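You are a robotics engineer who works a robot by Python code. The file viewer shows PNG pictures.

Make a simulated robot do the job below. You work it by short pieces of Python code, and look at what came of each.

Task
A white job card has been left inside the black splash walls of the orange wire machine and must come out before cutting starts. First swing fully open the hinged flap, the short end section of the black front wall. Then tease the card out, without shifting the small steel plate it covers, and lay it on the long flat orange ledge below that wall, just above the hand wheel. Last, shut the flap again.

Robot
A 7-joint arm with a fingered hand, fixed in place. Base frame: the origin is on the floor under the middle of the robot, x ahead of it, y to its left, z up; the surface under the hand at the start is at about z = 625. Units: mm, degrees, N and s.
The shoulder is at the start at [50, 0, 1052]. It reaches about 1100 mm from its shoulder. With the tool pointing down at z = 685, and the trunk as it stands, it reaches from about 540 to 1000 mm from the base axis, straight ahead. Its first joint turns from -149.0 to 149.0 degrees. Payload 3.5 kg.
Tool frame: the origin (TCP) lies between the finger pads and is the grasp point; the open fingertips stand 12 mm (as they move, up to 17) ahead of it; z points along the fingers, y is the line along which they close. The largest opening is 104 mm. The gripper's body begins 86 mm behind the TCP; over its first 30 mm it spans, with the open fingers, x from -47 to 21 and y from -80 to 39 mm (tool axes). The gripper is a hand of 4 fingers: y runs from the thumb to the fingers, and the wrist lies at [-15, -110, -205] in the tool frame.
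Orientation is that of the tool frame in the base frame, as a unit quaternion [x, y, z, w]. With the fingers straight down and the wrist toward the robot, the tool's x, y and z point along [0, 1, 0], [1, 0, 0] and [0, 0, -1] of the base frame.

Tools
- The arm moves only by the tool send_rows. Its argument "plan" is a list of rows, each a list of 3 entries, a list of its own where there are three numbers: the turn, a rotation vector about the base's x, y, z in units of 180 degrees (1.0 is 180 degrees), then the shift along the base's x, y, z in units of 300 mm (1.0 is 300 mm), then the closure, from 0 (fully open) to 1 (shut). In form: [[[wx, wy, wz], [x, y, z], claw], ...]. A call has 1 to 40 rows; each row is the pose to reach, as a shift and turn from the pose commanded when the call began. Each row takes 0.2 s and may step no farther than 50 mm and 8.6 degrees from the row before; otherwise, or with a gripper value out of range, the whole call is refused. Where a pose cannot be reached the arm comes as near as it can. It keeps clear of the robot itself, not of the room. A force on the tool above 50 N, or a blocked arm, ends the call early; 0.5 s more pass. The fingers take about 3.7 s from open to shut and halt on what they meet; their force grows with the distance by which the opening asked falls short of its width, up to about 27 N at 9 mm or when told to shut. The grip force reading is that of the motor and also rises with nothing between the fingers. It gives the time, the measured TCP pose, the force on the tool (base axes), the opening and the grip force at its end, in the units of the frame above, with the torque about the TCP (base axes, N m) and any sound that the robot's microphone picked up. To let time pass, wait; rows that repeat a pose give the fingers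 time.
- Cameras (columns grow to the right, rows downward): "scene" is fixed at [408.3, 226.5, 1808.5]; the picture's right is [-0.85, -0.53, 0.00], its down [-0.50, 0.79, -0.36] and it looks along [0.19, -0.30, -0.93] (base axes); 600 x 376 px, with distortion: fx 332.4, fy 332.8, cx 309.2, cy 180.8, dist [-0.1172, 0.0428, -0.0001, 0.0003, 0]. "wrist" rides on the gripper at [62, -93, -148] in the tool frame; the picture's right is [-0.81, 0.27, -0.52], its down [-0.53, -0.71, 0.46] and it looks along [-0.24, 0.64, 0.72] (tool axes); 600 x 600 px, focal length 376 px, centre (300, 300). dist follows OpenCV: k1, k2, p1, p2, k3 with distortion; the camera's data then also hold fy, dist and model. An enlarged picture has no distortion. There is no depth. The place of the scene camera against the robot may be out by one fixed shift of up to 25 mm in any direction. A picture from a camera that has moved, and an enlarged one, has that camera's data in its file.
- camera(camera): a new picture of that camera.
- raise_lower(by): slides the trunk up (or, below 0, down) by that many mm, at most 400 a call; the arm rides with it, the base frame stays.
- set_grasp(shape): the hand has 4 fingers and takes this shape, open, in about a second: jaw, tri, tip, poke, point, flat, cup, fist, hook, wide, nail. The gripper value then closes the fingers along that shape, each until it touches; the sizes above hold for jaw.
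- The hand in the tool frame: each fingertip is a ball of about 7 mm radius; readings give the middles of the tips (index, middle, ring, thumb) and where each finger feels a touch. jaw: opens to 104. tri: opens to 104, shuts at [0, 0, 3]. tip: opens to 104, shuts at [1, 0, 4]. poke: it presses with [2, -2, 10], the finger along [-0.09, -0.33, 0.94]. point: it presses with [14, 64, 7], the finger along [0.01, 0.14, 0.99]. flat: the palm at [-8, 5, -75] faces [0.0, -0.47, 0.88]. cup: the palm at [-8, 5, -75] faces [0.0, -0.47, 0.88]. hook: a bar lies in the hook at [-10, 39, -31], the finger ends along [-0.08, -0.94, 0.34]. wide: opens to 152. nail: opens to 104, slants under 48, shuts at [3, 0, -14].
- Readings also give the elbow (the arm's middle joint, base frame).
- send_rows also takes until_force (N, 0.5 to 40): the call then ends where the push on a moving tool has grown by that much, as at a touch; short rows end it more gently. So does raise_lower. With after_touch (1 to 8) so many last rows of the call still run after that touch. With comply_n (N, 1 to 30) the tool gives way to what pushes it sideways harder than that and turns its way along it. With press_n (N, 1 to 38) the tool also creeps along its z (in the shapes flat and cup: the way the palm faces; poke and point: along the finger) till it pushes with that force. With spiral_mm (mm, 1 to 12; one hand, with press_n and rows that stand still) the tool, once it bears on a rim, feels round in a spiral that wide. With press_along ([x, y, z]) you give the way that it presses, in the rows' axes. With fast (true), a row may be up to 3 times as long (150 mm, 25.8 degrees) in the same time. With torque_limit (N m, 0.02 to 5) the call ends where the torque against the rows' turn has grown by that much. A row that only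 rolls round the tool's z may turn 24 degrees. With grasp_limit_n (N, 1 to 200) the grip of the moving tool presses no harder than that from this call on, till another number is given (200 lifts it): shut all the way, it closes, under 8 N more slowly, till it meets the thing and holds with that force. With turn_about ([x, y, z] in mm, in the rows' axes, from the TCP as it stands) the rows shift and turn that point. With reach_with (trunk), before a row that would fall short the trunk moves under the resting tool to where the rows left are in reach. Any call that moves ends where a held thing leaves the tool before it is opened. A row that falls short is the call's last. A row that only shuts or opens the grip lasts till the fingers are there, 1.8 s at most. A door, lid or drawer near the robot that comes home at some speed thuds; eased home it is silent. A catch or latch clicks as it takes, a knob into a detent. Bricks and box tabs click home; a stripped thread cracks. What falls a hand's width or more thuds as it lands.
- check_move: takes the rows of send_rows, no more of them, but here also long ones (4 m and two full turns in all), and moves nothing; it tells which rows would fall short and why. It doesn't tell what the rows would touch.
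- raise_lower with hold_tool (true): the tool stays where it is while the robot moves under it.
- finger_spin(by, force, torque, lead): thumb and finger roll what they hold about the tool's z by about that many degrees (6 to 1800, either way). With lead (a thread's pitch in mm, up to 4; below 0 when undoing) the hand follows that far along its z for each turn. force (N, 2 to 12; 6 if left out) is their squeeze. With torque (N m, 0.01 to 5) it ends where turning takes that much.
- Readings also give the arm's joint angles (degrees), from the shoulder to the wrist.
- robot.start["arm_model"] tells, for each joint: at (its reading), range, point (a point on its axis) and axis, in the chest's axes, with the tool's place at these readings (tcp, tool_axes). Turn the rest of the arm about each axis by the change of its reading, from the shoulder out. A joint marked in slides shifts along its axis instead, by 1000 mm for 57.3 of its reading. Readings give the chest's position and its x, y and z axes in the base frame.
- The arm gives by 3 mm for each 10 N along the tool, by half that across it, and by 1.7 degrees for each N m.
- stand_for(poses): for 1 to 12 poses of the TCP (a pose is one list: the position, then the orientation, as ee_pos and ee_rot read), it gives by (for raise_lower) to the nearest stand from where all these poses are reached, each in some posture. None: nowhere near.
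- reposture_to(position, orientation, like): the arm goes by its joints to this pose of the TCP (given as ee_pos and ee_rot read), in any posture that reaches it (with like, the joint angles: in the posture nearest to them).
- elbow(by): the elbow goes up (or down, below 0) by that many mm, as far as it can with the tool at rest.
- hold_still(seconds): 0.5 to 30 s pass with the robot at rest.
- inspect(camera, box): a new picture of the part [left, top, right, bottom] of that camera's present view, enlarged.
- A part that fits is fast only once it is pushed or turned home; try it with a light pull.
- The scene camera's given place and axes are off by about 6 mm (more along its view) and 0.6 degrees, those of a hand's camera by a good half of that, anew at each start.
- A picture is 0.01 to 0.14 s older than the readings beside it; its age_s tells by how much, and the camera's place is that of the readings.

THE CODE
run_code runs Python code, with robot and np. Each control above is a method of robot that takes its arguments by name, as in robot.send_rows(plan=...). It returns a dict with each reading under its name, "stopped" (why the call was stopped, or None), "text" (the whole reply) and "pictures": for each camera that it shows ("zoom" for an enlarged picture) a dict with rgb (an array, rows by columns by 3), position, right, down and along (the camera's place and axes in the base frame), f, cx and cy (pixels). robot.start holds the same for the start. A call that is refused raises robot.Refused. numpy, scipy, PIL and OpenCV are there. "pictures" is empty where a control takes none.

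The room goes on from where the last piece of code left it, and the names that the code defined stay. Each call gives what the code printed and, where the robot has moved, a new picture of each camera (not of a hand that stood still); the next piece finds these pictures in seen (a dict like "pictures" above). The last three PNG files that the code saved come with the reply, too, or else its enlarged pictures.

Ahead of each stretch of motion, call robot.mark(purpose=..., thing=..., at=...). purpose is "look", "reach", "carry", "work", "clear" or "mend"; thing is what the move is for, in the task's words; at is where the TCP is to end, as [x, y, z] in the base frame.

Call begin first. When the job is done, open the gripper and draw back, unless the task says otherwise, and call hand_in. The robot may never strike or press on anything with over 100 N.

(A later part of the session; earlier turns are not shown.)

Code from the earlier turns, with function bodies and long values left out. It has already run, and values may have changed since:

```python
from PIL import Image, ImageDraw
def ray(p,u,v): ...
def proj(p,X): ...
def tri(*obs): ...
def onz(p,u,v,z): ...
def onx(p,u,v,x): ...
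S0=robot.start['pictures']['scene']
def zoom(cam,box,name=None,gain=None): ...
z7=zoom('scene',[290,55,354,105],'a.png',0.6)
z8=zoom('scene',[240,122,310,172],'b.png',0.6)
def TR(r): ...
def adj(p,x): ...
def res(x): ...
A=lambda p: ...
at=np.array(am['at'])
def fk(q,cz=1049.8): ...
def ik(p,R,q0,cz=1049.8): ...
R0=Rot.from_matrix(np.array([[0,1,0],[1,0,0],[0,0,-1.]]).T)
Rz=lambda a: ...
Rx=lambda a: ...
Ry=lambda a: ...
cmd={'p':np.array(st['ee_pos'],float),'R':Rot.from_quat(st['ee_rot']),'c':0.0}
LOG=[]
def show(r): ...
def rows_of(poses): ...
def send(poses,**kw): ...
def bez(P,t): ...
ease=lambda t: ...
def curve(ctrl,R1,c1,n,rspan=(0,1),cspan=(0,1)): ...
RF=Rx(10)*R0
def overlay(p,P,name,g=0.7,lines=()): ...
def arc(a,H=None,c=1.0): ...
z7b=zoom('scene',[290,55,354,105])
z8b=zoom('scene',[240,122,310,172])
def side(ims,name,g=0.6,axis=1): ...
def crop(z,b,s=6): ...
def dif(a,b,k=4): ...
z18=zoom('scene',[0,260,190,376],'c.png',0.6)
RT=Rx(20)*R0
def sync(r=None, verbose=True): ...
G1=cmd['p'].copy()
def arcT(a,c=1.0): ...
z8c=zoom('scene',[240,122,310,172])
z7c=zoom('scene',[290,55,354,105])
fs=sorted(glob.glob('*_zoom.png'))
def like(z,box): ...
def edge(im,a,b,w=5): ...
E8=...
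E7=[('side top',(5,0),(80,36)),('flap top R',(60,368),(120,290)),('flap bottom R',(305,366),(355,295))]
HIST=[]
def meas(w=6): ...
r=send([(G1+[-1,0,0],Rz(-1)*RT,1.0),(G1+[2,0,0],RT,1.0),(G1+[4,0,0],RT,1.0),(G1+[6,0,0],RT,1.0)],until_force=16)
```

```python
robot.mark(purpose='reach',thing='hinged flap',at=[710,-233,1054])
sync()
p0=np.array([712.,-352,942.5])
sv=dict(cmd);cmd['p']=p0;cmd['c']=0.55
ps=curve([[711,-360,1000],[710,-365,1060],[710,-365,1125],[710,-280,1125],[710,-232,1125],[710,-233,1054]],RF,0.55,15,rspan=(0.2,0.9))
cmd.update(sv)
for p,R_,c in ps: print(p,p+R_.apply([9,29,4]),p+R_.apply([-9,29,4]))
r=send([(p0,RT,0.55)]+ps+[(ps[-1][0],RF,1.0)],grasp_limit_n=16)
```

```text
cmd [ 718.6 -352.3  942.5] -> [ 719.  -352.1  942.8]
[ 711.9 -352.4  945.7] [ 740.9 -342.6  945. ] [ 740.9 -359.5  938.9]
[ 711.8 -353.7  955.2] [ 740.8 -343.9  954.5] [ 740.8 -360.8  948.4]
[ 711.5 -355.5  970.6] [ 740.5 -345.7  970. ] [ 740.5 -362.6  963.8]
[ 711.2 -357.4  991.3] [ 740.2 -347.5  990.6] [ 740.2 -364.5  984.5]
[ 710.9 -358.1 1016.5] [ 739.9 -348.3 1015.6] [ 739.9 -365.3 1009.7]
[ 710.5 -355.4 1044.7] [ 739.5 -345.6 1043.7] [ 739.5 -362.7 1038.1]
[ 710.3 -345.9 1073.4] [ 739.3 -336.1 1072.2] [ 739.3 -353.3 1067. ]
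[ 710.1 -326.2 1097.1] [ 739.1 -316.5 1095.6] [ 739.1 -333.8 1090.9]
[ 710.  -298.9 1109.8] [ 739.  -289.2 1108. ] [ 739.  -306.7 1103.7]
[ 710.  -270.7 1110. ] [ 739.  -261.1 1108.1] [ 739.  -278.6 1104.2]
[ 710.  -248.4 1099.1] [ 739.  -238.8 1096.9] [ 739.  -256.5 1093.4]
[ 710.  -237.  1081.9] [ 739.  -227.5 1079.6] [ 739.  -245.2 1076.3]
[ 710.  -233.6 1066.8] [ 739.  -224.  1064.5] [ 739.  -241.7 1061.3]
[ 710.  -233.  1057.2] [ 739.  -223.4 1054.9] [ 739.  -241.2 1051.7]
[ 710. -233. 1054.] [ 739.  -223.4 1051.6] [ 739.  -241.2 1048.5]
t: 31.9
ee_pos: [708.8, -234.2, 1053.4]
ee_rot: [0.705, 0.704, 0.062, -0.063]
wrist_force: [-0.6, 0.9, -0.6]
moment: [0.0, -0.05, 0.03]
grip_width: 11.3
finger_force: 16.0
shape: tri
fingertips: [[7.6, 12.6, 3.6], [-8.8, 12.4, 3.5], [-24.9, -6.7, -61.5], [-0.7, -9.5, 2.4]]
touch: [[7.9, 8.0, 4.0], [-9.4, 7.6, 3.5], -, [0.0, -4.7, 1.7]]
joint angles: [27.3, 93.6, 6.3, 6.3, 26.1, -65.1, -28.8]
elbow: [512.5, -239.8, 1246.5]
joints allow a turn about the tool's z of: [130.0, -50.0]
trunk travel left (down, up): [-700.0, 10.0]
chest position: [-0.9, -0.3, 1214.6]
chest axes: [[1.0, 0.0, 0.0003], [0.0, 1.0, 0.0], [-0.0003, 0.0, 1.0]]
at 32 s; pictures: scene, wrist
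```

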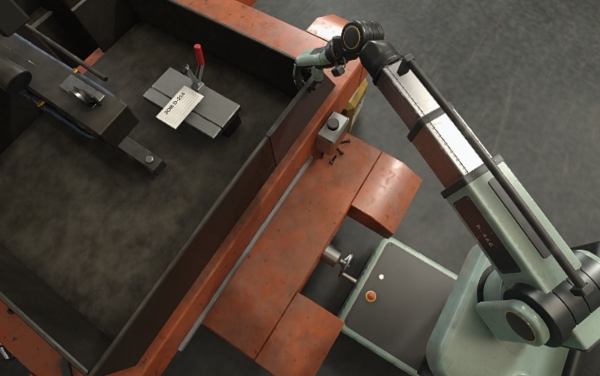

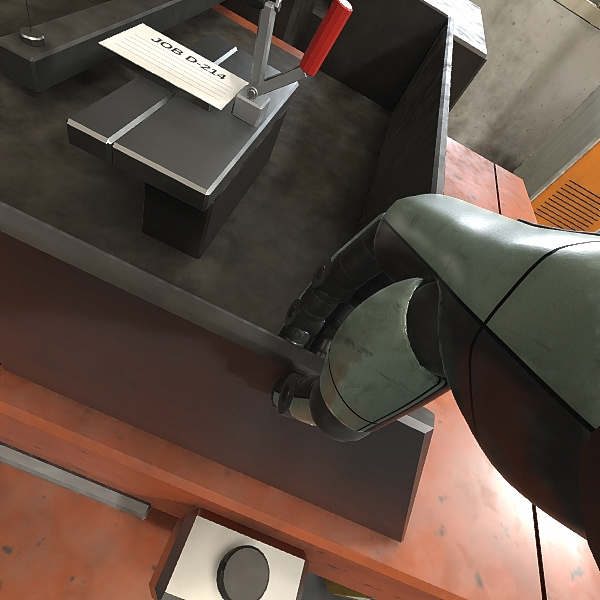

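```python
sync()
G2=cmd['p'].copy();HB=np.array([708,G2[1],885.])
def fold(a,c=1.0): return (HB+Ry(-a).apply(G2-HB),Ry(-a)*RF,c)
robot.mark(purpose='work',thing='hinged flap',at=list(map(float,fold(85)[0])))
r=send([fold(a) for a in [0.7,1.7,3,4.3,5.6,7,8.5,10]],until_force=22)
z2c=zoom('scene',[220,30,380,190],'a.png',0.6)
```

```text
cmd [ 710. -233. 1054.] -> [ 710.  -233.1 1054.1]
t: 33.9
ee_pos: [700.9, -232.8, 1053.4]
ee_rot: [0.7, 0.706, 0.1, -0.021]
wrist_force: [6.0, -2.0, 0.3]
moment: [0.02, -0.07, -0.02]
grip_width: 11.5
finger_force: 15.7
shape: tri
fingertips: [[10.4, 18.3, 4.5], [-8.6, 17.7, 4.4], [-25.2, -3.8, -66.4], [1.0, -4.1, 0.8]]
touch: [[10.1, 14.6, 5.0], [-7.1, 12.6, 5.2], -, [1.5, 1.3, 1.2]]
joint angles: [28.7, 92.5, 5.5, 5.5, 31.4, -59.6, -33.9]
elbow: [479.0, -235.6, 1235.8]
joints allow a turn about the tool's z of: [150.0, -100.0]
trunk travel left (down, up): [-700.0, 10.0]
chest position: [-0.4, -0.4, 1214.5]
chest axes: [[1.0, -0.0002, -0.0003], [0.0002, 1.0, 0.0001], [0.0003, -0.0001, 1.0]]
stopped in row 7: the force on the tool changed by as much as was asked; the commanded pose now lies on the row's line, as far along as the tool got
at 34 s; pictures: scene, wrist, a.png
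```

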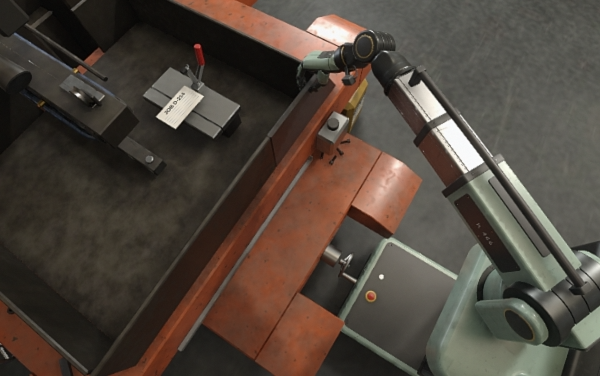

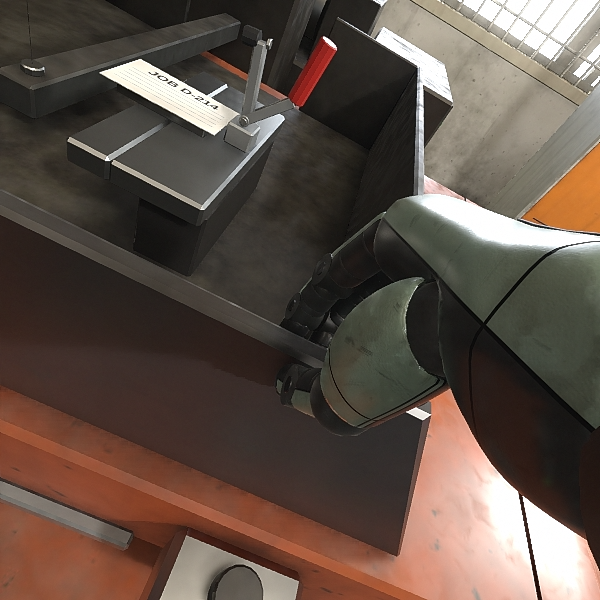

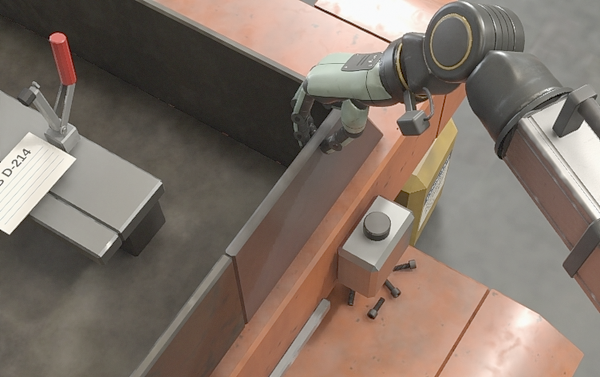

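```python
meas(w=14)
z25=zoom('scene',[0,260,190,376],'c.png',0.6)
Image.fromarray(np.concatenate([dif(z18,z25),dif(S0,seen['scene'])],1)).save('b.png')
```

```text
{'wall top': 10.51, 'flap top L': 10.26, 'flap bottom L': 0.08, 'flap left lower': 1.05, 'flap end top': 0.52} {'side top': 11.42, 'flap top R': 9.6, 'flap bottom R': 0.06}
Traceback (most recent call last):
  File "code29", line 4, in <module>
    Image.fromarray(np.concatenate([dif(z18,z25),dif(S0,seen['scene'])],1)).save('b.png')
                    ~~~~~~~~~~~~~~^^^^^^^^^^^^^^^^^^^^^^^^^^^^^^^^^^^^^^^^
ValueError: all the input array dimensions except for the concatenation axis must match exactly, but along dimension 0, the array at index 0 has size 377 and the array at index 1 has size 376
at 34 s; pictures: a.png, c.png
```

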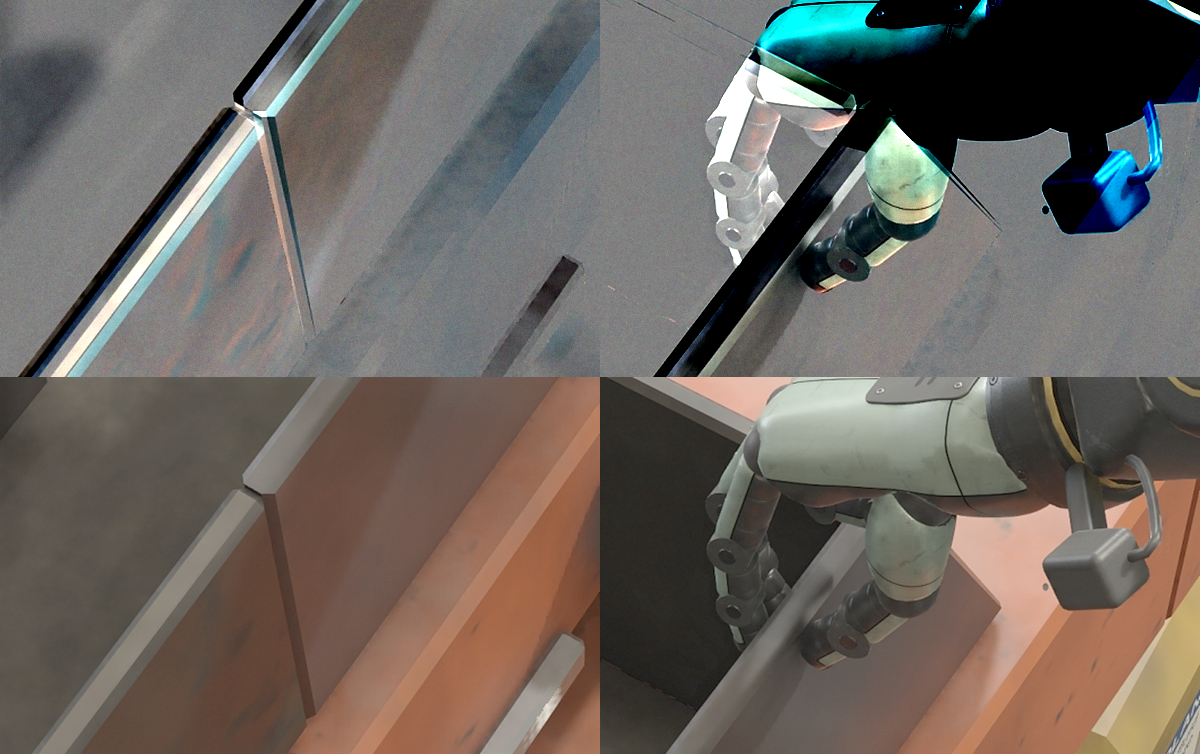

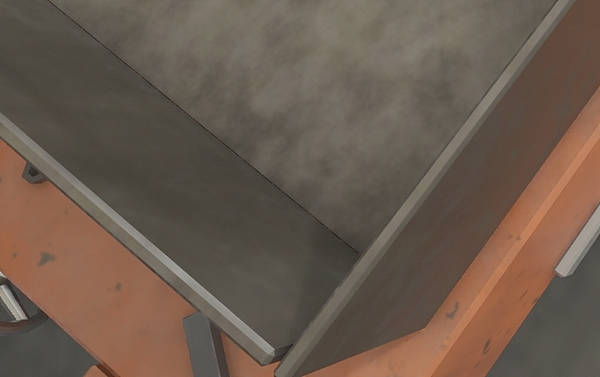

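```python
print(np.degrees((TR(r)[1]*RF.inv()).as_rotvec()))
cmd['R']=Ry(-6.3)*RF;sync()
p0=cmd['p'].copy()
r=send([(p0+[-d,0,-0.05*d],cmd['R'],1.0) for d in (2,4,6,8,10,12,13.5,15)],grasp_limit_n=20)
meas(w=24)
```

```text
[-0.2 -6.4 -0.1]
cmd [ 700.9 -232.8 1053.4] -> [ 698.7 -232.8 1053.8]
t: 36.0
ee_pos: [692.3, -234.5, 1053.4]
ee_rot: [0.701, 0.705, 0.107, -0.015]
wrist_force: [17.6, -0.3, 1.6]
moment: [-0.05, -0.18, -0.08]
grip_width: 13.0
finger_force: 19.7
shape: tri
fingertips: [[9.7, 20.3, 4.9], [-6.9, 20.9, 4.4], [-25.2, -3.8, -66.4], [1.0, -1.1, -1.1]]
touch: [[9.9, 16.1, 3.9], [-7.1, 16.5, 5.1], -, [0.8, 3.5, -0.9]]
joint angles: [29.4, 92.2, 5.1, 5.1, 32.6, -58.9, -35.0]
elbow: [464.7, -238.2, 1234.8]
joints allow a turn about the tool's z of: [150.0, -100.0]
trunk travel left (down, up): [-700.0, 10.0]
chest position: [0.3, 0.7, 1213.8]
chest axes: [[1.0, 0.0, -0.0011], [0.0, 1.0, 0.0], [0.0011, 0.0, 1.0]]
{'wall top': 23.55, 'flap top L': 25.27, 'flap bottom L': 0.25, 'flap left lower': 2.88, 'flap end top': 9.58} {'side top': 11.45, 'flap top R': 24.61, 'flap bottom R': 0.16}
at 36 s; pictures: scene, wrist, a.png
```

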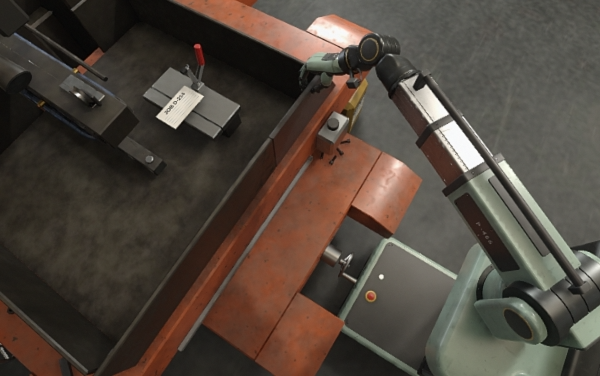

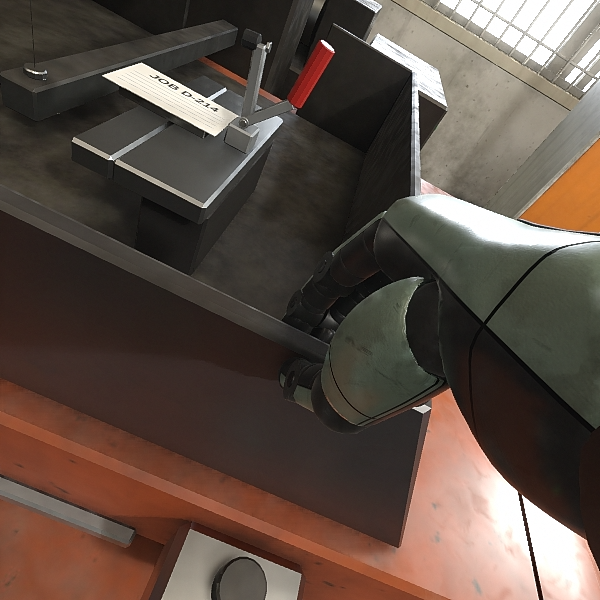

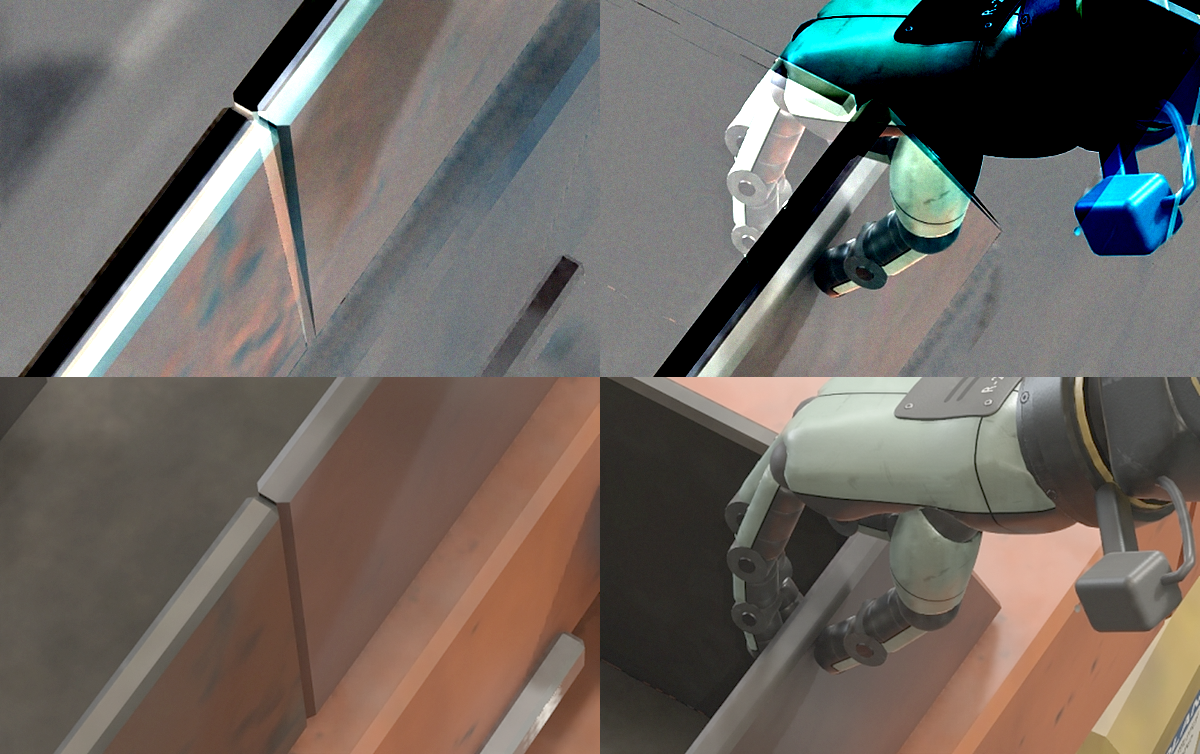

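```python
np.set_printoptions(precision=2,suppress=True)
a8,a7=HIST[-1];b8,b7=HIST[-2]
def line3(z,im,a,b,sh,w=4):
    a=np.array(a,float);b=np.array(b,float);t=(b-a)/np.linalg.norm(b-a);n=np.array([t[1],-t[0]]);n*=np.sign(n[0])
    e=edge(im,a+n*sh,b+n*sh,w)+sh
    return (a+b)/2+n*e,e
for nm,z,imgs,a,b,zz in [('wall far',z8,(b8,a8),(80,294),(40,347),1069),('wall near',z8,(b8,a8),(210,123),(170,176),1069),('flap near',z8,(b8,a8),(240,86),(265,52),1071),('flap further',z8,(b8,a8),(273,42),(298,8),1071),('flap R',z7,(b7,a7),(80,342),(110,303),1071)]:
    m0,e0=line3(z,z['rgb'],a,b,0);out=[]
    for im,sh in zip(imgs,(10,26)):
        m,e=line3(z,im['rgb'],a,b,sh+e0)
        X0=onz(A(z),*m0,zz);X1=onz(A(z),*m,zz);out.append((round(e-e0,2),round(X1[0]-X0[0],3)))
    print(nm,out)
side([{'rgb':crop(z8,[210,70,310,150])},{'rgb':crop(a8,[234,83,334,163])}],'b.png')
z26=zoom('wrist',[0,160,200,460],'a.png',0.5)
z27=zoom('scene',[40,320,150,376],'c.png',0.6)
```

```text
wall far [(10.66, np.float64(-3.608)), (27.66, np.float64(-9.346))]
wall near [(10.35, np.float64(-3.602)), (26.88, np.float64(-9.34))]
flap near [(10.29, np.float64(-3.621)), (26.69, np.float64(-9.376))]
flap further [(10.2, np.float64(-3.615)), (26.46, np.float64(-9.364))]
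flap R [(9.59, np.float64(-3.618)), (24.86, np.float64(-9.365))]
at 36 s; pictures: b.png, a.png, c.png
```

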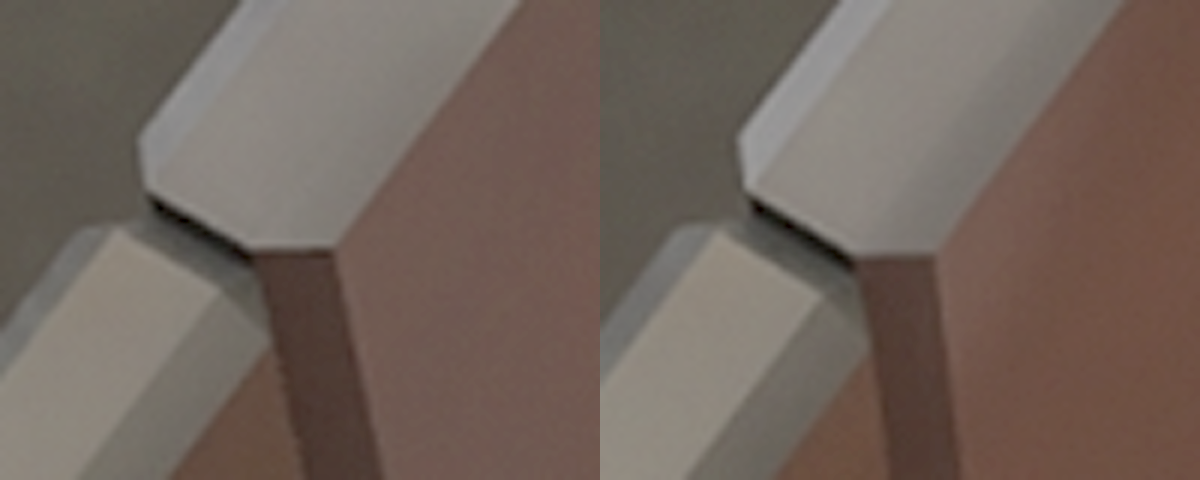

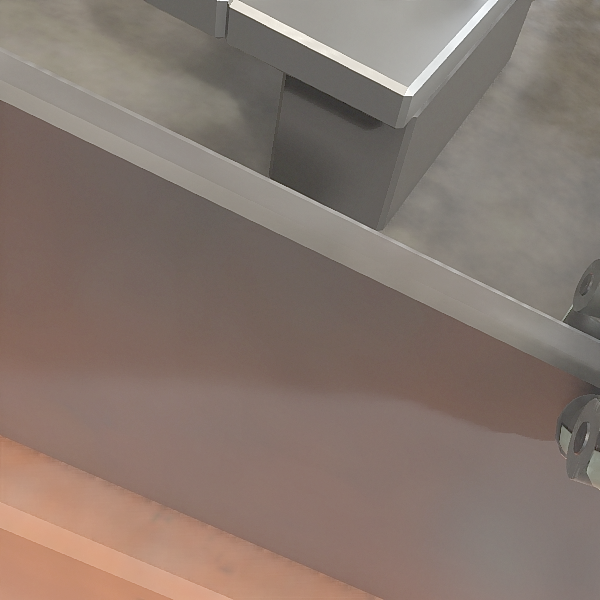

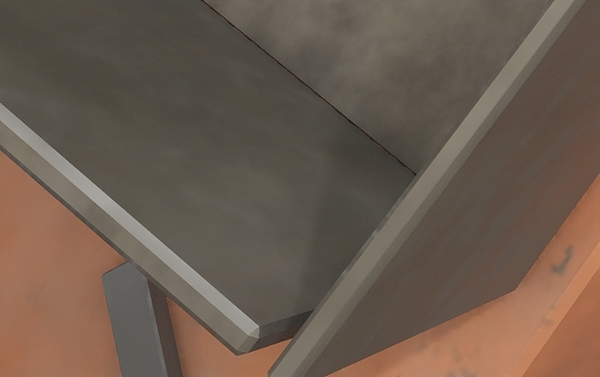

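```python
HB=np.array([704,G2[1],884.])
def fold2(apos,arot,c=1.0): return (HB+Ry(-apos).apply(G2-HB),Ry(-arot)*RF,c)
def ang(r):
    P,R_=TR(r);T=P+R_.apply(np.array(r['fingertips']));m=(T[0]+T[1])/4+T[3]/2
    d=m-HB;return np.degrees(np.arctan2(-d[0],d[2])),np.hypot(d[0],d[2])
print([ang(x) for x in LOG[-3:]], cmd['p'], fold2(8.9,6.3)[0])
r=send([fold2(a,6.3) for a in np.linspace(8.9,14,13)[1:]],until_force=12)
print(ang(r))
z2c=zoom('scene',[220,30,380,190],'a.png',0.6)
```

```text
[(np.float64(-2.16714807212707), np.float64(166.47380591875253)), (np.float64(-1.3928364354138354), np.float64(167.81869530745925)), (np.float64(0.6179202590267898), np.float64(169.14746497036498))] [ 683.69 -232.77 1053.07] [ 683.66 -233.14 1053.  ]
t: 38.8
ee_pos: [672.1, -234.1, 1052.4]
ee_rot: [0.7, 0.706, 0.108, -0.017]
wrist_force: [8.3, 0.1, 3.6]
moment: [0.01, -0.24, -0.02]
grip_width: 11.6
finger_force: 19.8
shape: tri
fingertips: [[9.3, 18.1, 4.4], [-9.5, 18.6, 5.1], [-25.2, -3.8, -66.4], [0.8, -4.0, 1.0]]
touch: [[9.3, 13.5, 4.6], [-9.4, 14.1, 5.0], -, [1.2, 0.7, 0.2]]
joint angles: [30.3, 92.1, 4.7, 4.7, 33.2, -59.6, -36.0]
elbow: [445.9, -235.8, 1234.0]
joints allow a turn about the tool's z of: [150.0, -100.0]
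trunk travel left (down, up): [-700.0, 10.0]
chest position: [0.1, 0.0, 1215.3]
chest axes: [[1.0, 0.0001, -0.0002], [-0.0001, 1.0, -0.0001], [0.0002, 0.0001, 1.0]]
(np.float64(8.342070267282715), np.float64(168.3593570059462))
at 39 s; pictures: scene, wrist, a.png
```

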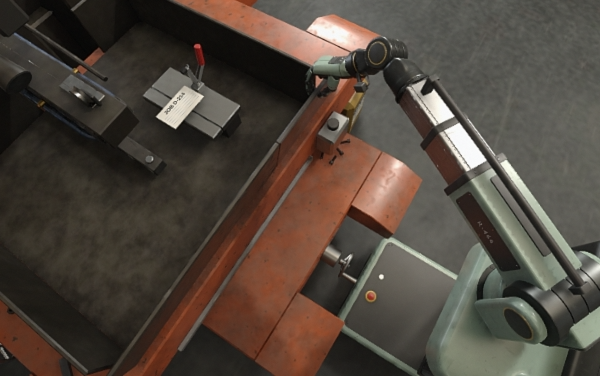

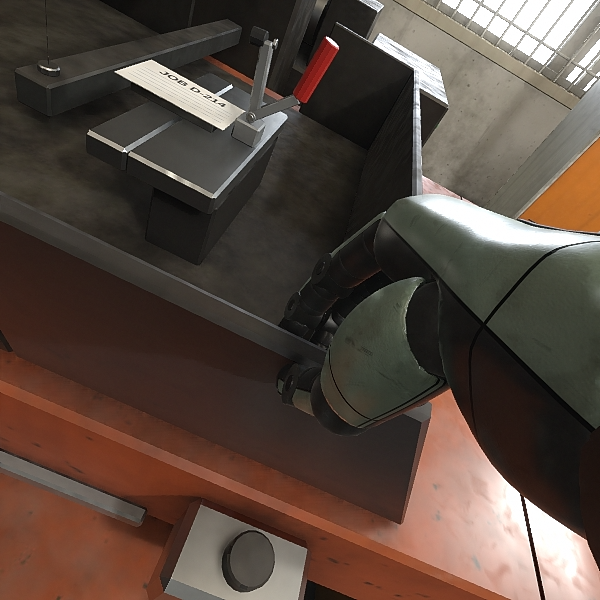

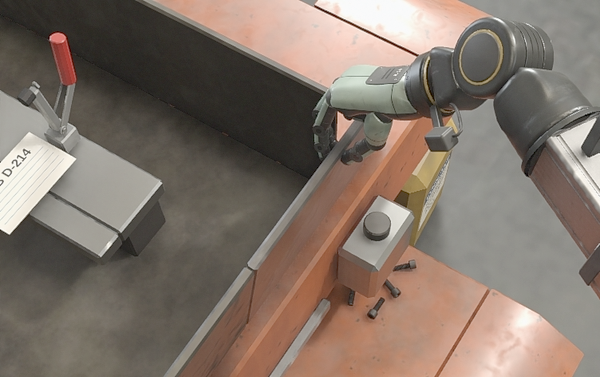

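```python
robot.mark(purpose='work',thing='hinged flap',at=list(map(float,fold2(88,88)[0])))
n=20
ps=[fold2(a,b) for a,b in zip(np.linspace(14,47,n+1)[1:],np.linspace(6.3,42,n+1)[1:])]
print(robot.check_move(plan=rows_of(ps+[fold2(a,a-4) for a in (55,65,75,85,95)]))['text'])
r=send(ps,until_force=14)
print(ang(r))
z2c=zoom('scene',[220,30,400,200],'a.png',0.6)
```

```text
would fall short: row 22, 23, 24, 25 (row 22: the arm would meet the robot's body; short by 18.0 mm and 6.0 degrees; the last pose is in reach with the trunk moved by -250.0 mm; with reach_with the robot looks for a place from which the rows are in reach)
fingertips at the last pose, as now bent (base frame): [[537.0, -223.0, 894.0], [540.0, -241.0, 895.0], [474.0, -270.0, 870.0], [535.0, -232.0, 872.0]]
t: 43.4
ee_pos: [582.7, -234.3, 1006.4]
ee_rot: [0.634, 0.679, 0.312, 0.2]
wrist_force: [-0.4, 0.6, 4.0]
moment: [0.05, -0.1, -0.04]
grip_width: 11.5
finger_force: 19.8
shape: tri
fingertips: [[7.9, 17.0, 5.7], [-8.4, 19.1, 4.8], [-25.2, -3.8, -66.4], [-0.4, -3.9, -0.1]]
touch: [[8.4, 13.2, 4.4], [-8.3, 14.1, 5.0], -, [0.1, 1.1, -0.6]]
joint angles: [41.8, 72.3, 1.3, 1.3, 92.3, -48.7, -97.7]
elbow: [295.5, -219.5, 1111.0]
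joints allow a turn about the tool's z of: [30.0, -120.0]
trunk travel left (down, up): [-700.0, 10.0]
chest position: [-1.1, 0.0, 1215.0]
chest axes: [[1.0, 0.0, 0.0008], [0.0, 1.0, -0.0002], [-0.0008, 0.0002, 1.0]]
(np.float64(42.38498987118655), np.float64(169.61359709150108))
at 43 s; pictures: scene, wrist, a.png
```

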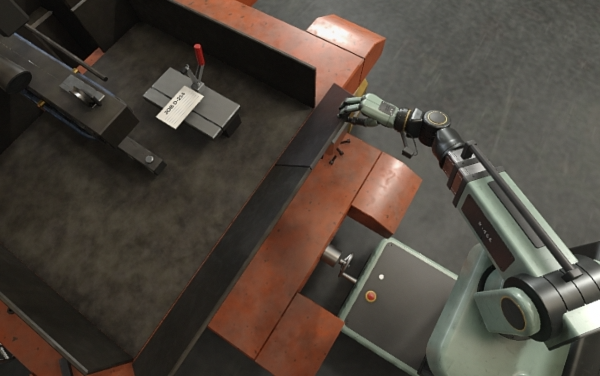

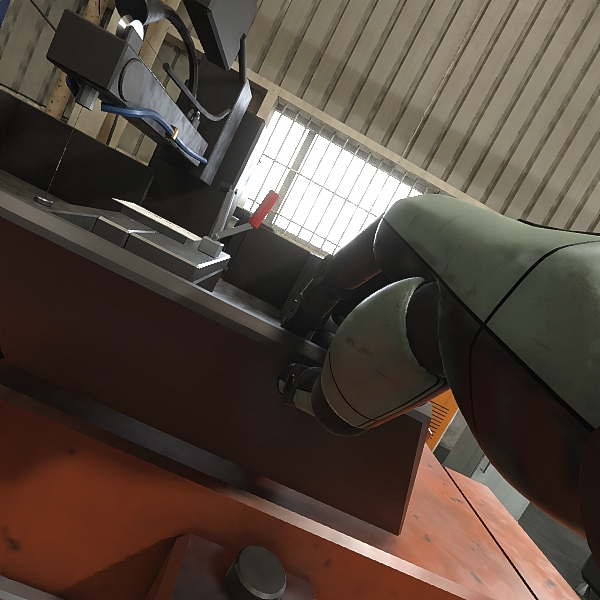

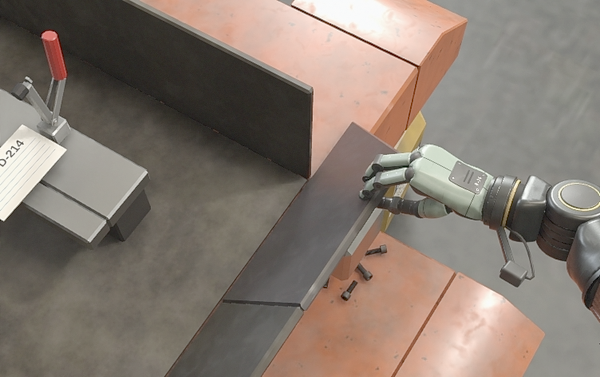

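```python
np.set_printoptions(precision=1,suppress=True)
W5=seen['wrist']
z28=zoom('wrist',[95,150,255,310],'a.png',0.8)
z29=zoom('wrist',[20,0,280,260],'b.png',0.6)
qn=np.array(r['joint angles'])
for j1 in (45,30,15,0,-15,-30):
    out=[]
    for j2 in (70,66,62,58,54,50,45):
        q=np.array([j1,j2,1.0,1.0,60,-50,-60.]);p,R_,_=fk(q,1215)
        t=robot.check_move(plan=rows_of([(p,R_,1.0)]))['text'].split('\n')[0]
        out.append((j2,'ok' if t.startswith('every') else 'X'))
    print(j1,out)
def pose(p,R_): return [float(x) for x in list(p)+list(R_.as_quat())]
for nm,pp in [('card',[pose([1003,-10,1010],R0),pose([1003,-10,1050],R0)]),('open',[pose(*fold2(92,72)[:2])]),('open85',[pose(*fold2(92,85)[:2])]),('ledge',[pose([560,30,640],R0)]),('ledge90',[pose([560,30,640],Rz(90)*R0)])]:
    try: print(nm,robot.stand_for(poses=pp)['text'])
    except Exception as e: print(nm,e)
```

```text
45 [(70, 'ok'), (66, 'ok'), (62, 'X'), (58, 'X'), (54, 'X'), (50, 'X'), (45, 'X')]
30 [(70, 'ok'), (66, 'ok'), (62, 'ok'), (58, 'X'), (54, 'X'), (50, 'X'), (45, 'X')]
15 [(70, 'ok'), (66, 'ok'), (62, 'ok'), (58, 'ok'), (54, 'X'), (50, 'X'), (45, 'X')]
0 [(70, 'X'), (66, 'X'), (62, 'X'), (58, 'X'), (54, 'X'), (50, 'X'), (45, 'X')]
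-15 [(70, 'X'), (66, 'X'), (62, 'X'), (58, 'X'), (54, 'X'), (50, 'X'), (45, 'X')]
-30 [(70, 'X'), (66, 'X'), (62, 'X'), (58, 'X'), (54, 'X'), (50, 'X'), (45, 'X')]
card by: None
open by: -200.0
open85 by: -300.0
ledge by: -100.0
ledge90 by: 0.0
at 43 s; pictures: scene, wrist, a.png, b.png
```

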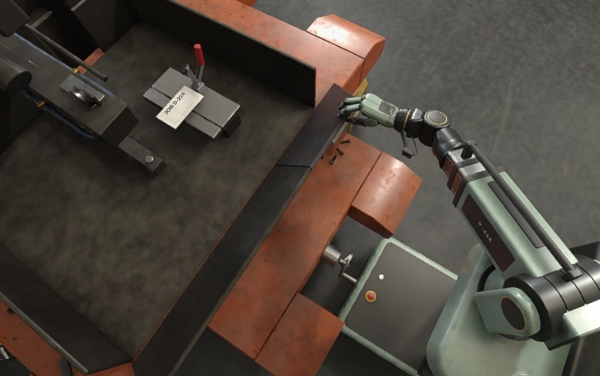

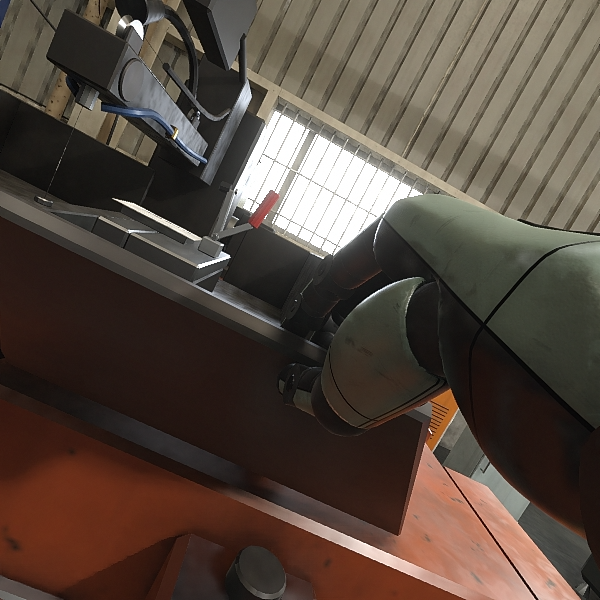

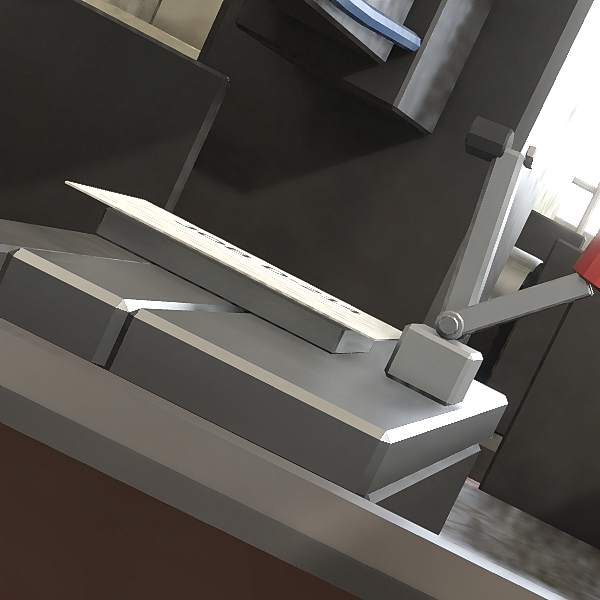

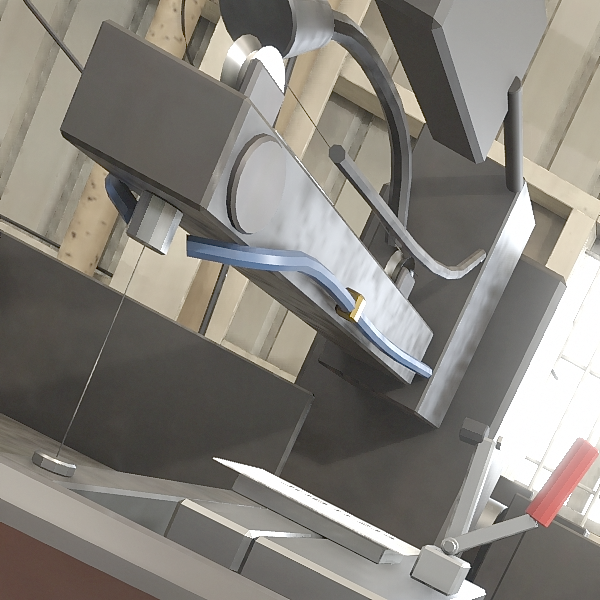

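```python
def chk(ps): 
    t=robot.check_move(plan=rows_of(ps))['text'];return t.split('\n')[0]
for x in (960,980,1003,1010):
    for z in (1010,1050):
        print(x,z,chk([([800,-100,1080],R0,1.0),([x,-10,z],R0,1.0)]),robot.stand_for(poses=[pose([x,-10,z],R0)])['text'])
for cz in (1000,1020,1040):
    q=qn.copy();print(cz)
    for a,b,t in [(47,42,10),(55,47,11),(65,53,13),(75,60,15),(85,66,15),(92,70,15)]:
        p=fold2(a,b)[0];q=ik(p,Ry(-b)*Rx(t)*R0,q,cz);print(a,q)
    print('card',ik(np.array([1005,-10,1010]),R0,at,cz),ik(np.array([1005,-10,1040]),R0,at,cz))
```

```text
960 1010 every row is in reach by: 0.0
960 1050 every row is in reach by: 0.0
980 1010 every row is in reach by: None
980 1050 every row is in reach by: None
1003 1010 every row is in reach by: None
1003 1050 every row is in reach by: None
1010 1010 every row is in reach by: None
1010 1050 every row is in reach by: None
1000
47 [ 41.7 100.4   1.    1.   68.7 -53.7 -61.2]
55 [ 43.9  95.6   0.5   0.5  79.1 -53.8 -71.5]
65 [ 46.5  88.7   0.2   0.2  91.7 -56.8 -84.2]
75 [ 48.3  80.8   0.2   0.2 103.9 -62.4 -97.2]
85 [  48.8   73.6    0.5    0.5  112.9  -67.4 -108.3]
92 [  48.7   69.     0.8    0.8  118.1  -71.3 -114.9]
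card [  1.7 104.3  13.5  13.5   1.1 -67.3  -1.8] [  1.7 106.2  13.8  13.8   1.1 -69.2  -1.8]
1020
47 [ 41.7  97.8   0.9   0.9  70.5 -52.8 -64.2]
55 [ 43.9  92.9   0.4   0.4  81.1 -53.3 -74.8]
65 [ 46.5  85.9   0.2   0.2  93.5 -57.  -87.6]
75 [  48.3   78.1    0.3    0.3  105.2  -63.1 -100.1]
85 [  48.8   71.     0.7    0.7  113.9  -68.5 -110.9]
92 [  48.7   66.6    1.     1.   118.8  -72.5 -117.2]
card [  1.7 103.   13.4  13.4   1.1 -66.   -1.8] [  1.7 104.9  13.6  13.6   1.1 -67.9  -1.8]
1040
47 [ 41.7  95.1   0.8   0.8  72.5 -52.  -67.4]
55 [ 43.9  90.1   0.4   0.4  83.2 -52.9 -78.3]
65 [ 46.4  83.1   0.3   0.3  95.4 -57.2 -90.9]
75 [  48.3   75.4    0.5    0.5  106.5  -63.9 -103. ]
85 [  48.8   68.5    0.9    0.9  114.8  -69.5 -113.4]
92 [  48.7   64.2    1.3    1.3  119.4  -73.7 -119.3]
card [  1.7 101.7  13.3  13.3   1.1 -64.7  -1.8] [  1.7 103.6  13.5  13.5   1.1 -66.6  -1.8]
at 43 s; pictures: scene, wrist
```

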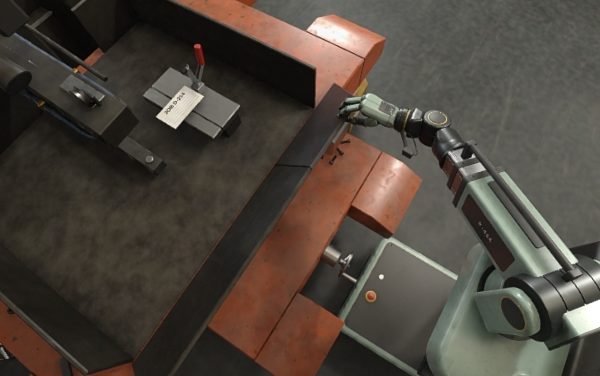

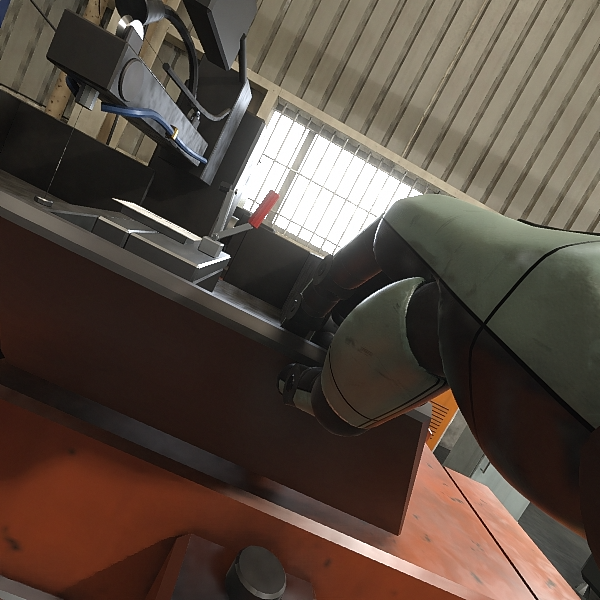

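```python
r=robot.raise_lower(by=-205,hold_tool=True);show(r);print(ang(r))
sync()
def fold3(a,c=1.0):
    b=np.interp(a,[47,55,65,75,85,92,110],[42,47,53,60,66,70,74]);t=np.interp(a,[47,55,65,75],[10,12,15,16])
    return (fold2(a,b)[0],Ry(-b)*Rx(t)*R0,c)
ps=[fold3(a) for a in np.arange(48.5,96,1.6)]
print(chk(ps))
```

```text
t: 46.8
ee_pos: [582.6, -234.7, 1006.5]
ee_rot: [0.635, 0.678, 0.311, 0.2]
wrist_force: [-2.6, 1.8, 1.2]
moment: [0.03, -0.11, -0.04]
grip_width: 10.7
finger_force: 20.1
shape: tri
fingertips: [[7.9, 17.0, 5.7], [-8.5, 17.6, 4.8], [-25.2, -3.8, -66.4], [-0.3, -4.7, 0.2]]
touch: [[8.6, 14.2, 5.0], [-8.4, 14.2, 5.2], -, [0.6, 0.7, 1.4]]
joint angles: [41.8, 99.0, 0.9, 0.9, 70.1, -52.9, -63.4]
elbow: [296.6, -218.8, 1063.4]
trunk travel left (down, up): [-495.0, 215.0]
chest position: [-1.8, -0.1, 1011.5]
chest axes: [[1.0, 0.0, 0.0009], [0.0, 1.0, -0.0002], [-0.0009, 0.0002, 1.0]]
(np.float64(42.65007413444284), np.float64(169.60021414662685))
cmd [ 583.7 -233.1 1004.4] -> [ 583.8 -233.4 1005. ]
every row is in reach
at 47 s; pictures: scene, wrist
```

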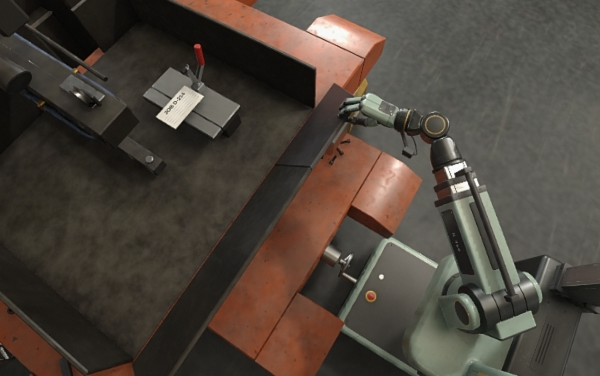

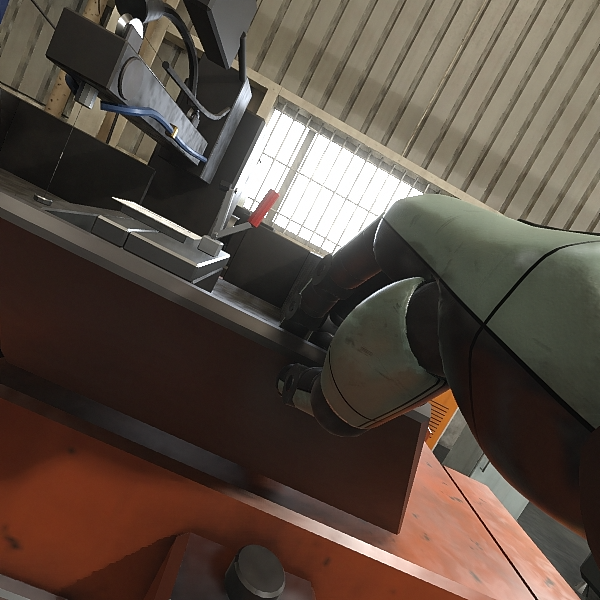

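```python
r=send(ps,until_force=13)
print(ang(r))
z2c=zoom('scene',[220,30,400,200],'a.png',0.6)
```

```text
t: 52.3
ee_pos: [528.4, -234.5, 912.3]
ee_rot: [0.533, 0.638, 0.467, 0.302]
wrist_force: [-5.6, 0.5, -0.9]
moment: [0.01, -0.17, -0.03]
grip_width: 9.9
finger_force: 20.3
shape: tri
fingertips: [[8.4, 14.9, 4.1], [-7.7, 15.9, 5.5], [-25.2, -3.8, -66.4], [-0.3, -7.6, 1.2]]
touch: [[9.1, 10.6, 5.3], [-8.0, 11.4, 6.1], -, [1.3, -3.1, 1.2]]
joint angles: [49.7, 72.6, 0.5, 0.5, 113.1, -69.4, -108.4]
elbow: [246.2, -232.3, 919.4]
joints allow a turn about the tool's z of: [0.0, -90.0]
trunk travel left (down, up): [-498.0, 212.0]
chest position: [-1.8, -0.4, 1011.5]
chest axes: [[1.0, 0.0001, 0.001], [-0.0001, 1.0, 0.0001], [-0.001, -0.0001, 1.0]]
stopped in row 25: the force on the tool changed by as much as was asked; the commanded pose now lies on the row's line, as far along as the tool got
(np.float64(79.83402303207794), np.float64(174.14005066087816))
at 52 s; pictures: scene, wrist, a.png
```

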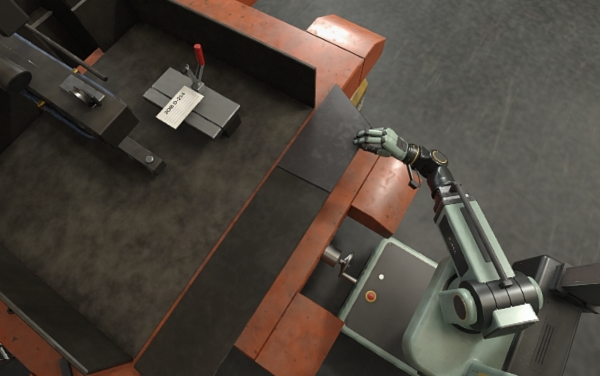

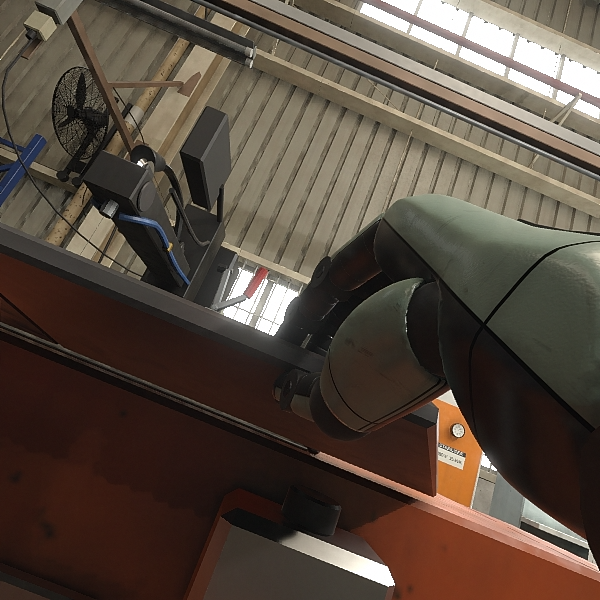

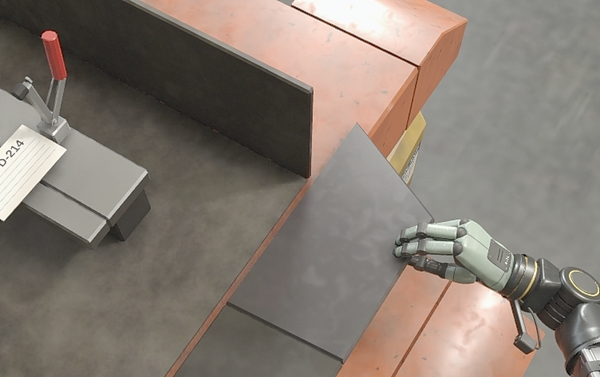

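```python
z30=zoom('scene',[265,145,345,200],'a.png',0.6)
z31=zoom('scene',[315,75,395,145],'b.png',0.6)
z32=zoom('wrist',[0,220,300,520],'c.png',0.45)
```

```text
at 52 s; pictures: a.png, b.png, c.png
```

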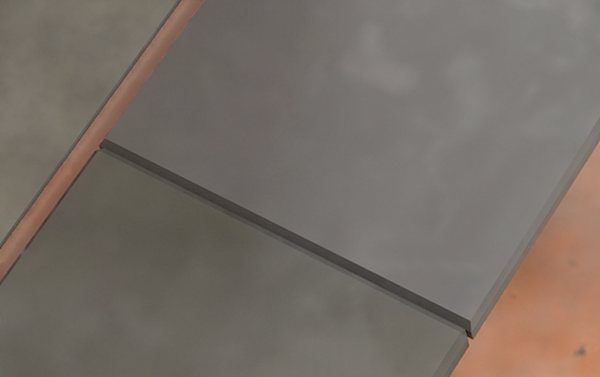

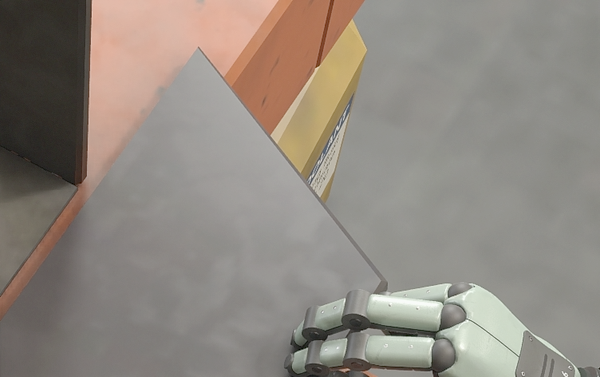

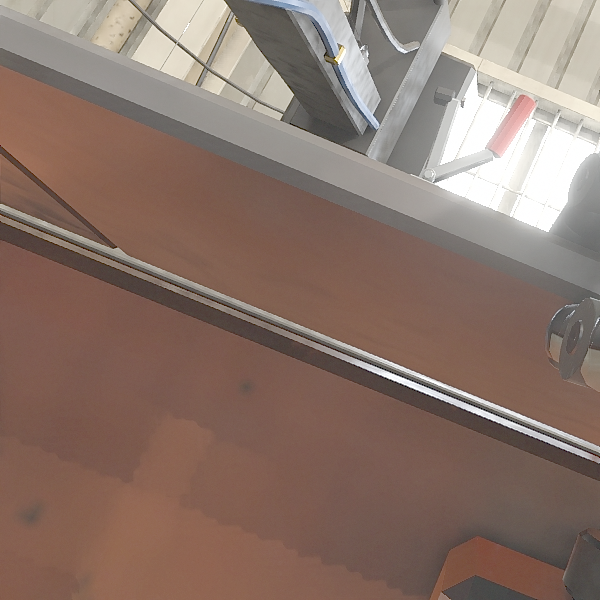

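```python
def ony(p,u,v,y):
    o,d=ray(p,u,v);return o+d*(y-o[1])/d[1]
a=ony(A(z30),105,139,-53.6);b=ony(A(z30),470,320,-53.6);d=b-a
print(a,b,np.linalg.norm(d),np.degrees(np.arctan2(-d[0],d[2])))
cmd['R']=TR(r)[1];sync()
p0=cmd['p'].copy();Rn=cmd['R']
th0=np.degrees(np.arctan2(HB[0]-p0[0],p0[2]-HB[2]));print(th0,np.hypot(*(p0-HB)[[0,2]]))
def pol(th,rad): return np.array([HB[0]-rad*np.sin(np.radians(th)),p0[1],HB[2]+rad*np.cos(np.radians(th))])
ps=[(pol(th0+k*0.8,179.5),Rn,1.0) for k in range(1,9)]
print(chk(ps))
r=send(ps,until_force=12)
print(ang(r))
z30b=zoom('scene',[265,145,345,200]);Image.fromarray(dif(z30,z30b)).save('a.png')
```

```text
[700.8 -53.6 896.3] [520.8 -53.6 931.6] 183.4316024666731 78.91379969473522
cmd [ 528.4 -234.5  912.3] -> [ 530.8 -233.7  912.9]
80.5137672598321 175.60853525277776
every row is in reach
t: 54.4
ee_pos: [524.1, -234.4, 895.6]
ee_rot: [0.532, 0.637, 0.469, 0.303]
wrist_force: [1.9, 0.8, -0.2]
moment: [0.04, -0.28, -0.1]
grip_width: 9.9
finger_force: 20.0
shape: tri
fingertips: [[9.2, 15.8, 4.7], [-7.8, 16.4, 5.3], [-25.2, -3.8, -66.4], [0.3, -7.4, 2.0]]
touch: [[8.9, 11.1, 6.0], [-8.8, 13.1, 6.3], -, [0.0, -3.2, 0.1]]
joint angles: [50.1, 70.0, 0.6, 0.6, 114.2, -70.9, -110.9]
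elbow: [244.3, -231.5, 902.7]
joints allow a turn about the tool's z of: [0.0, -90.0]
trunk travel left (down, up): [-498.0, 212.0]
chest position: [-1.6, -0.3, 1011.7]
chest axes: [[1.0, 0.0, 0.0006], [0.0, 1.0, 0.0], [-0.0006, 0.0, 1.0]]
(np.float64(85.32229839996448), np.float64(175.80405941345765))
at 54 s; pictures: scene, wrist, a.png
```

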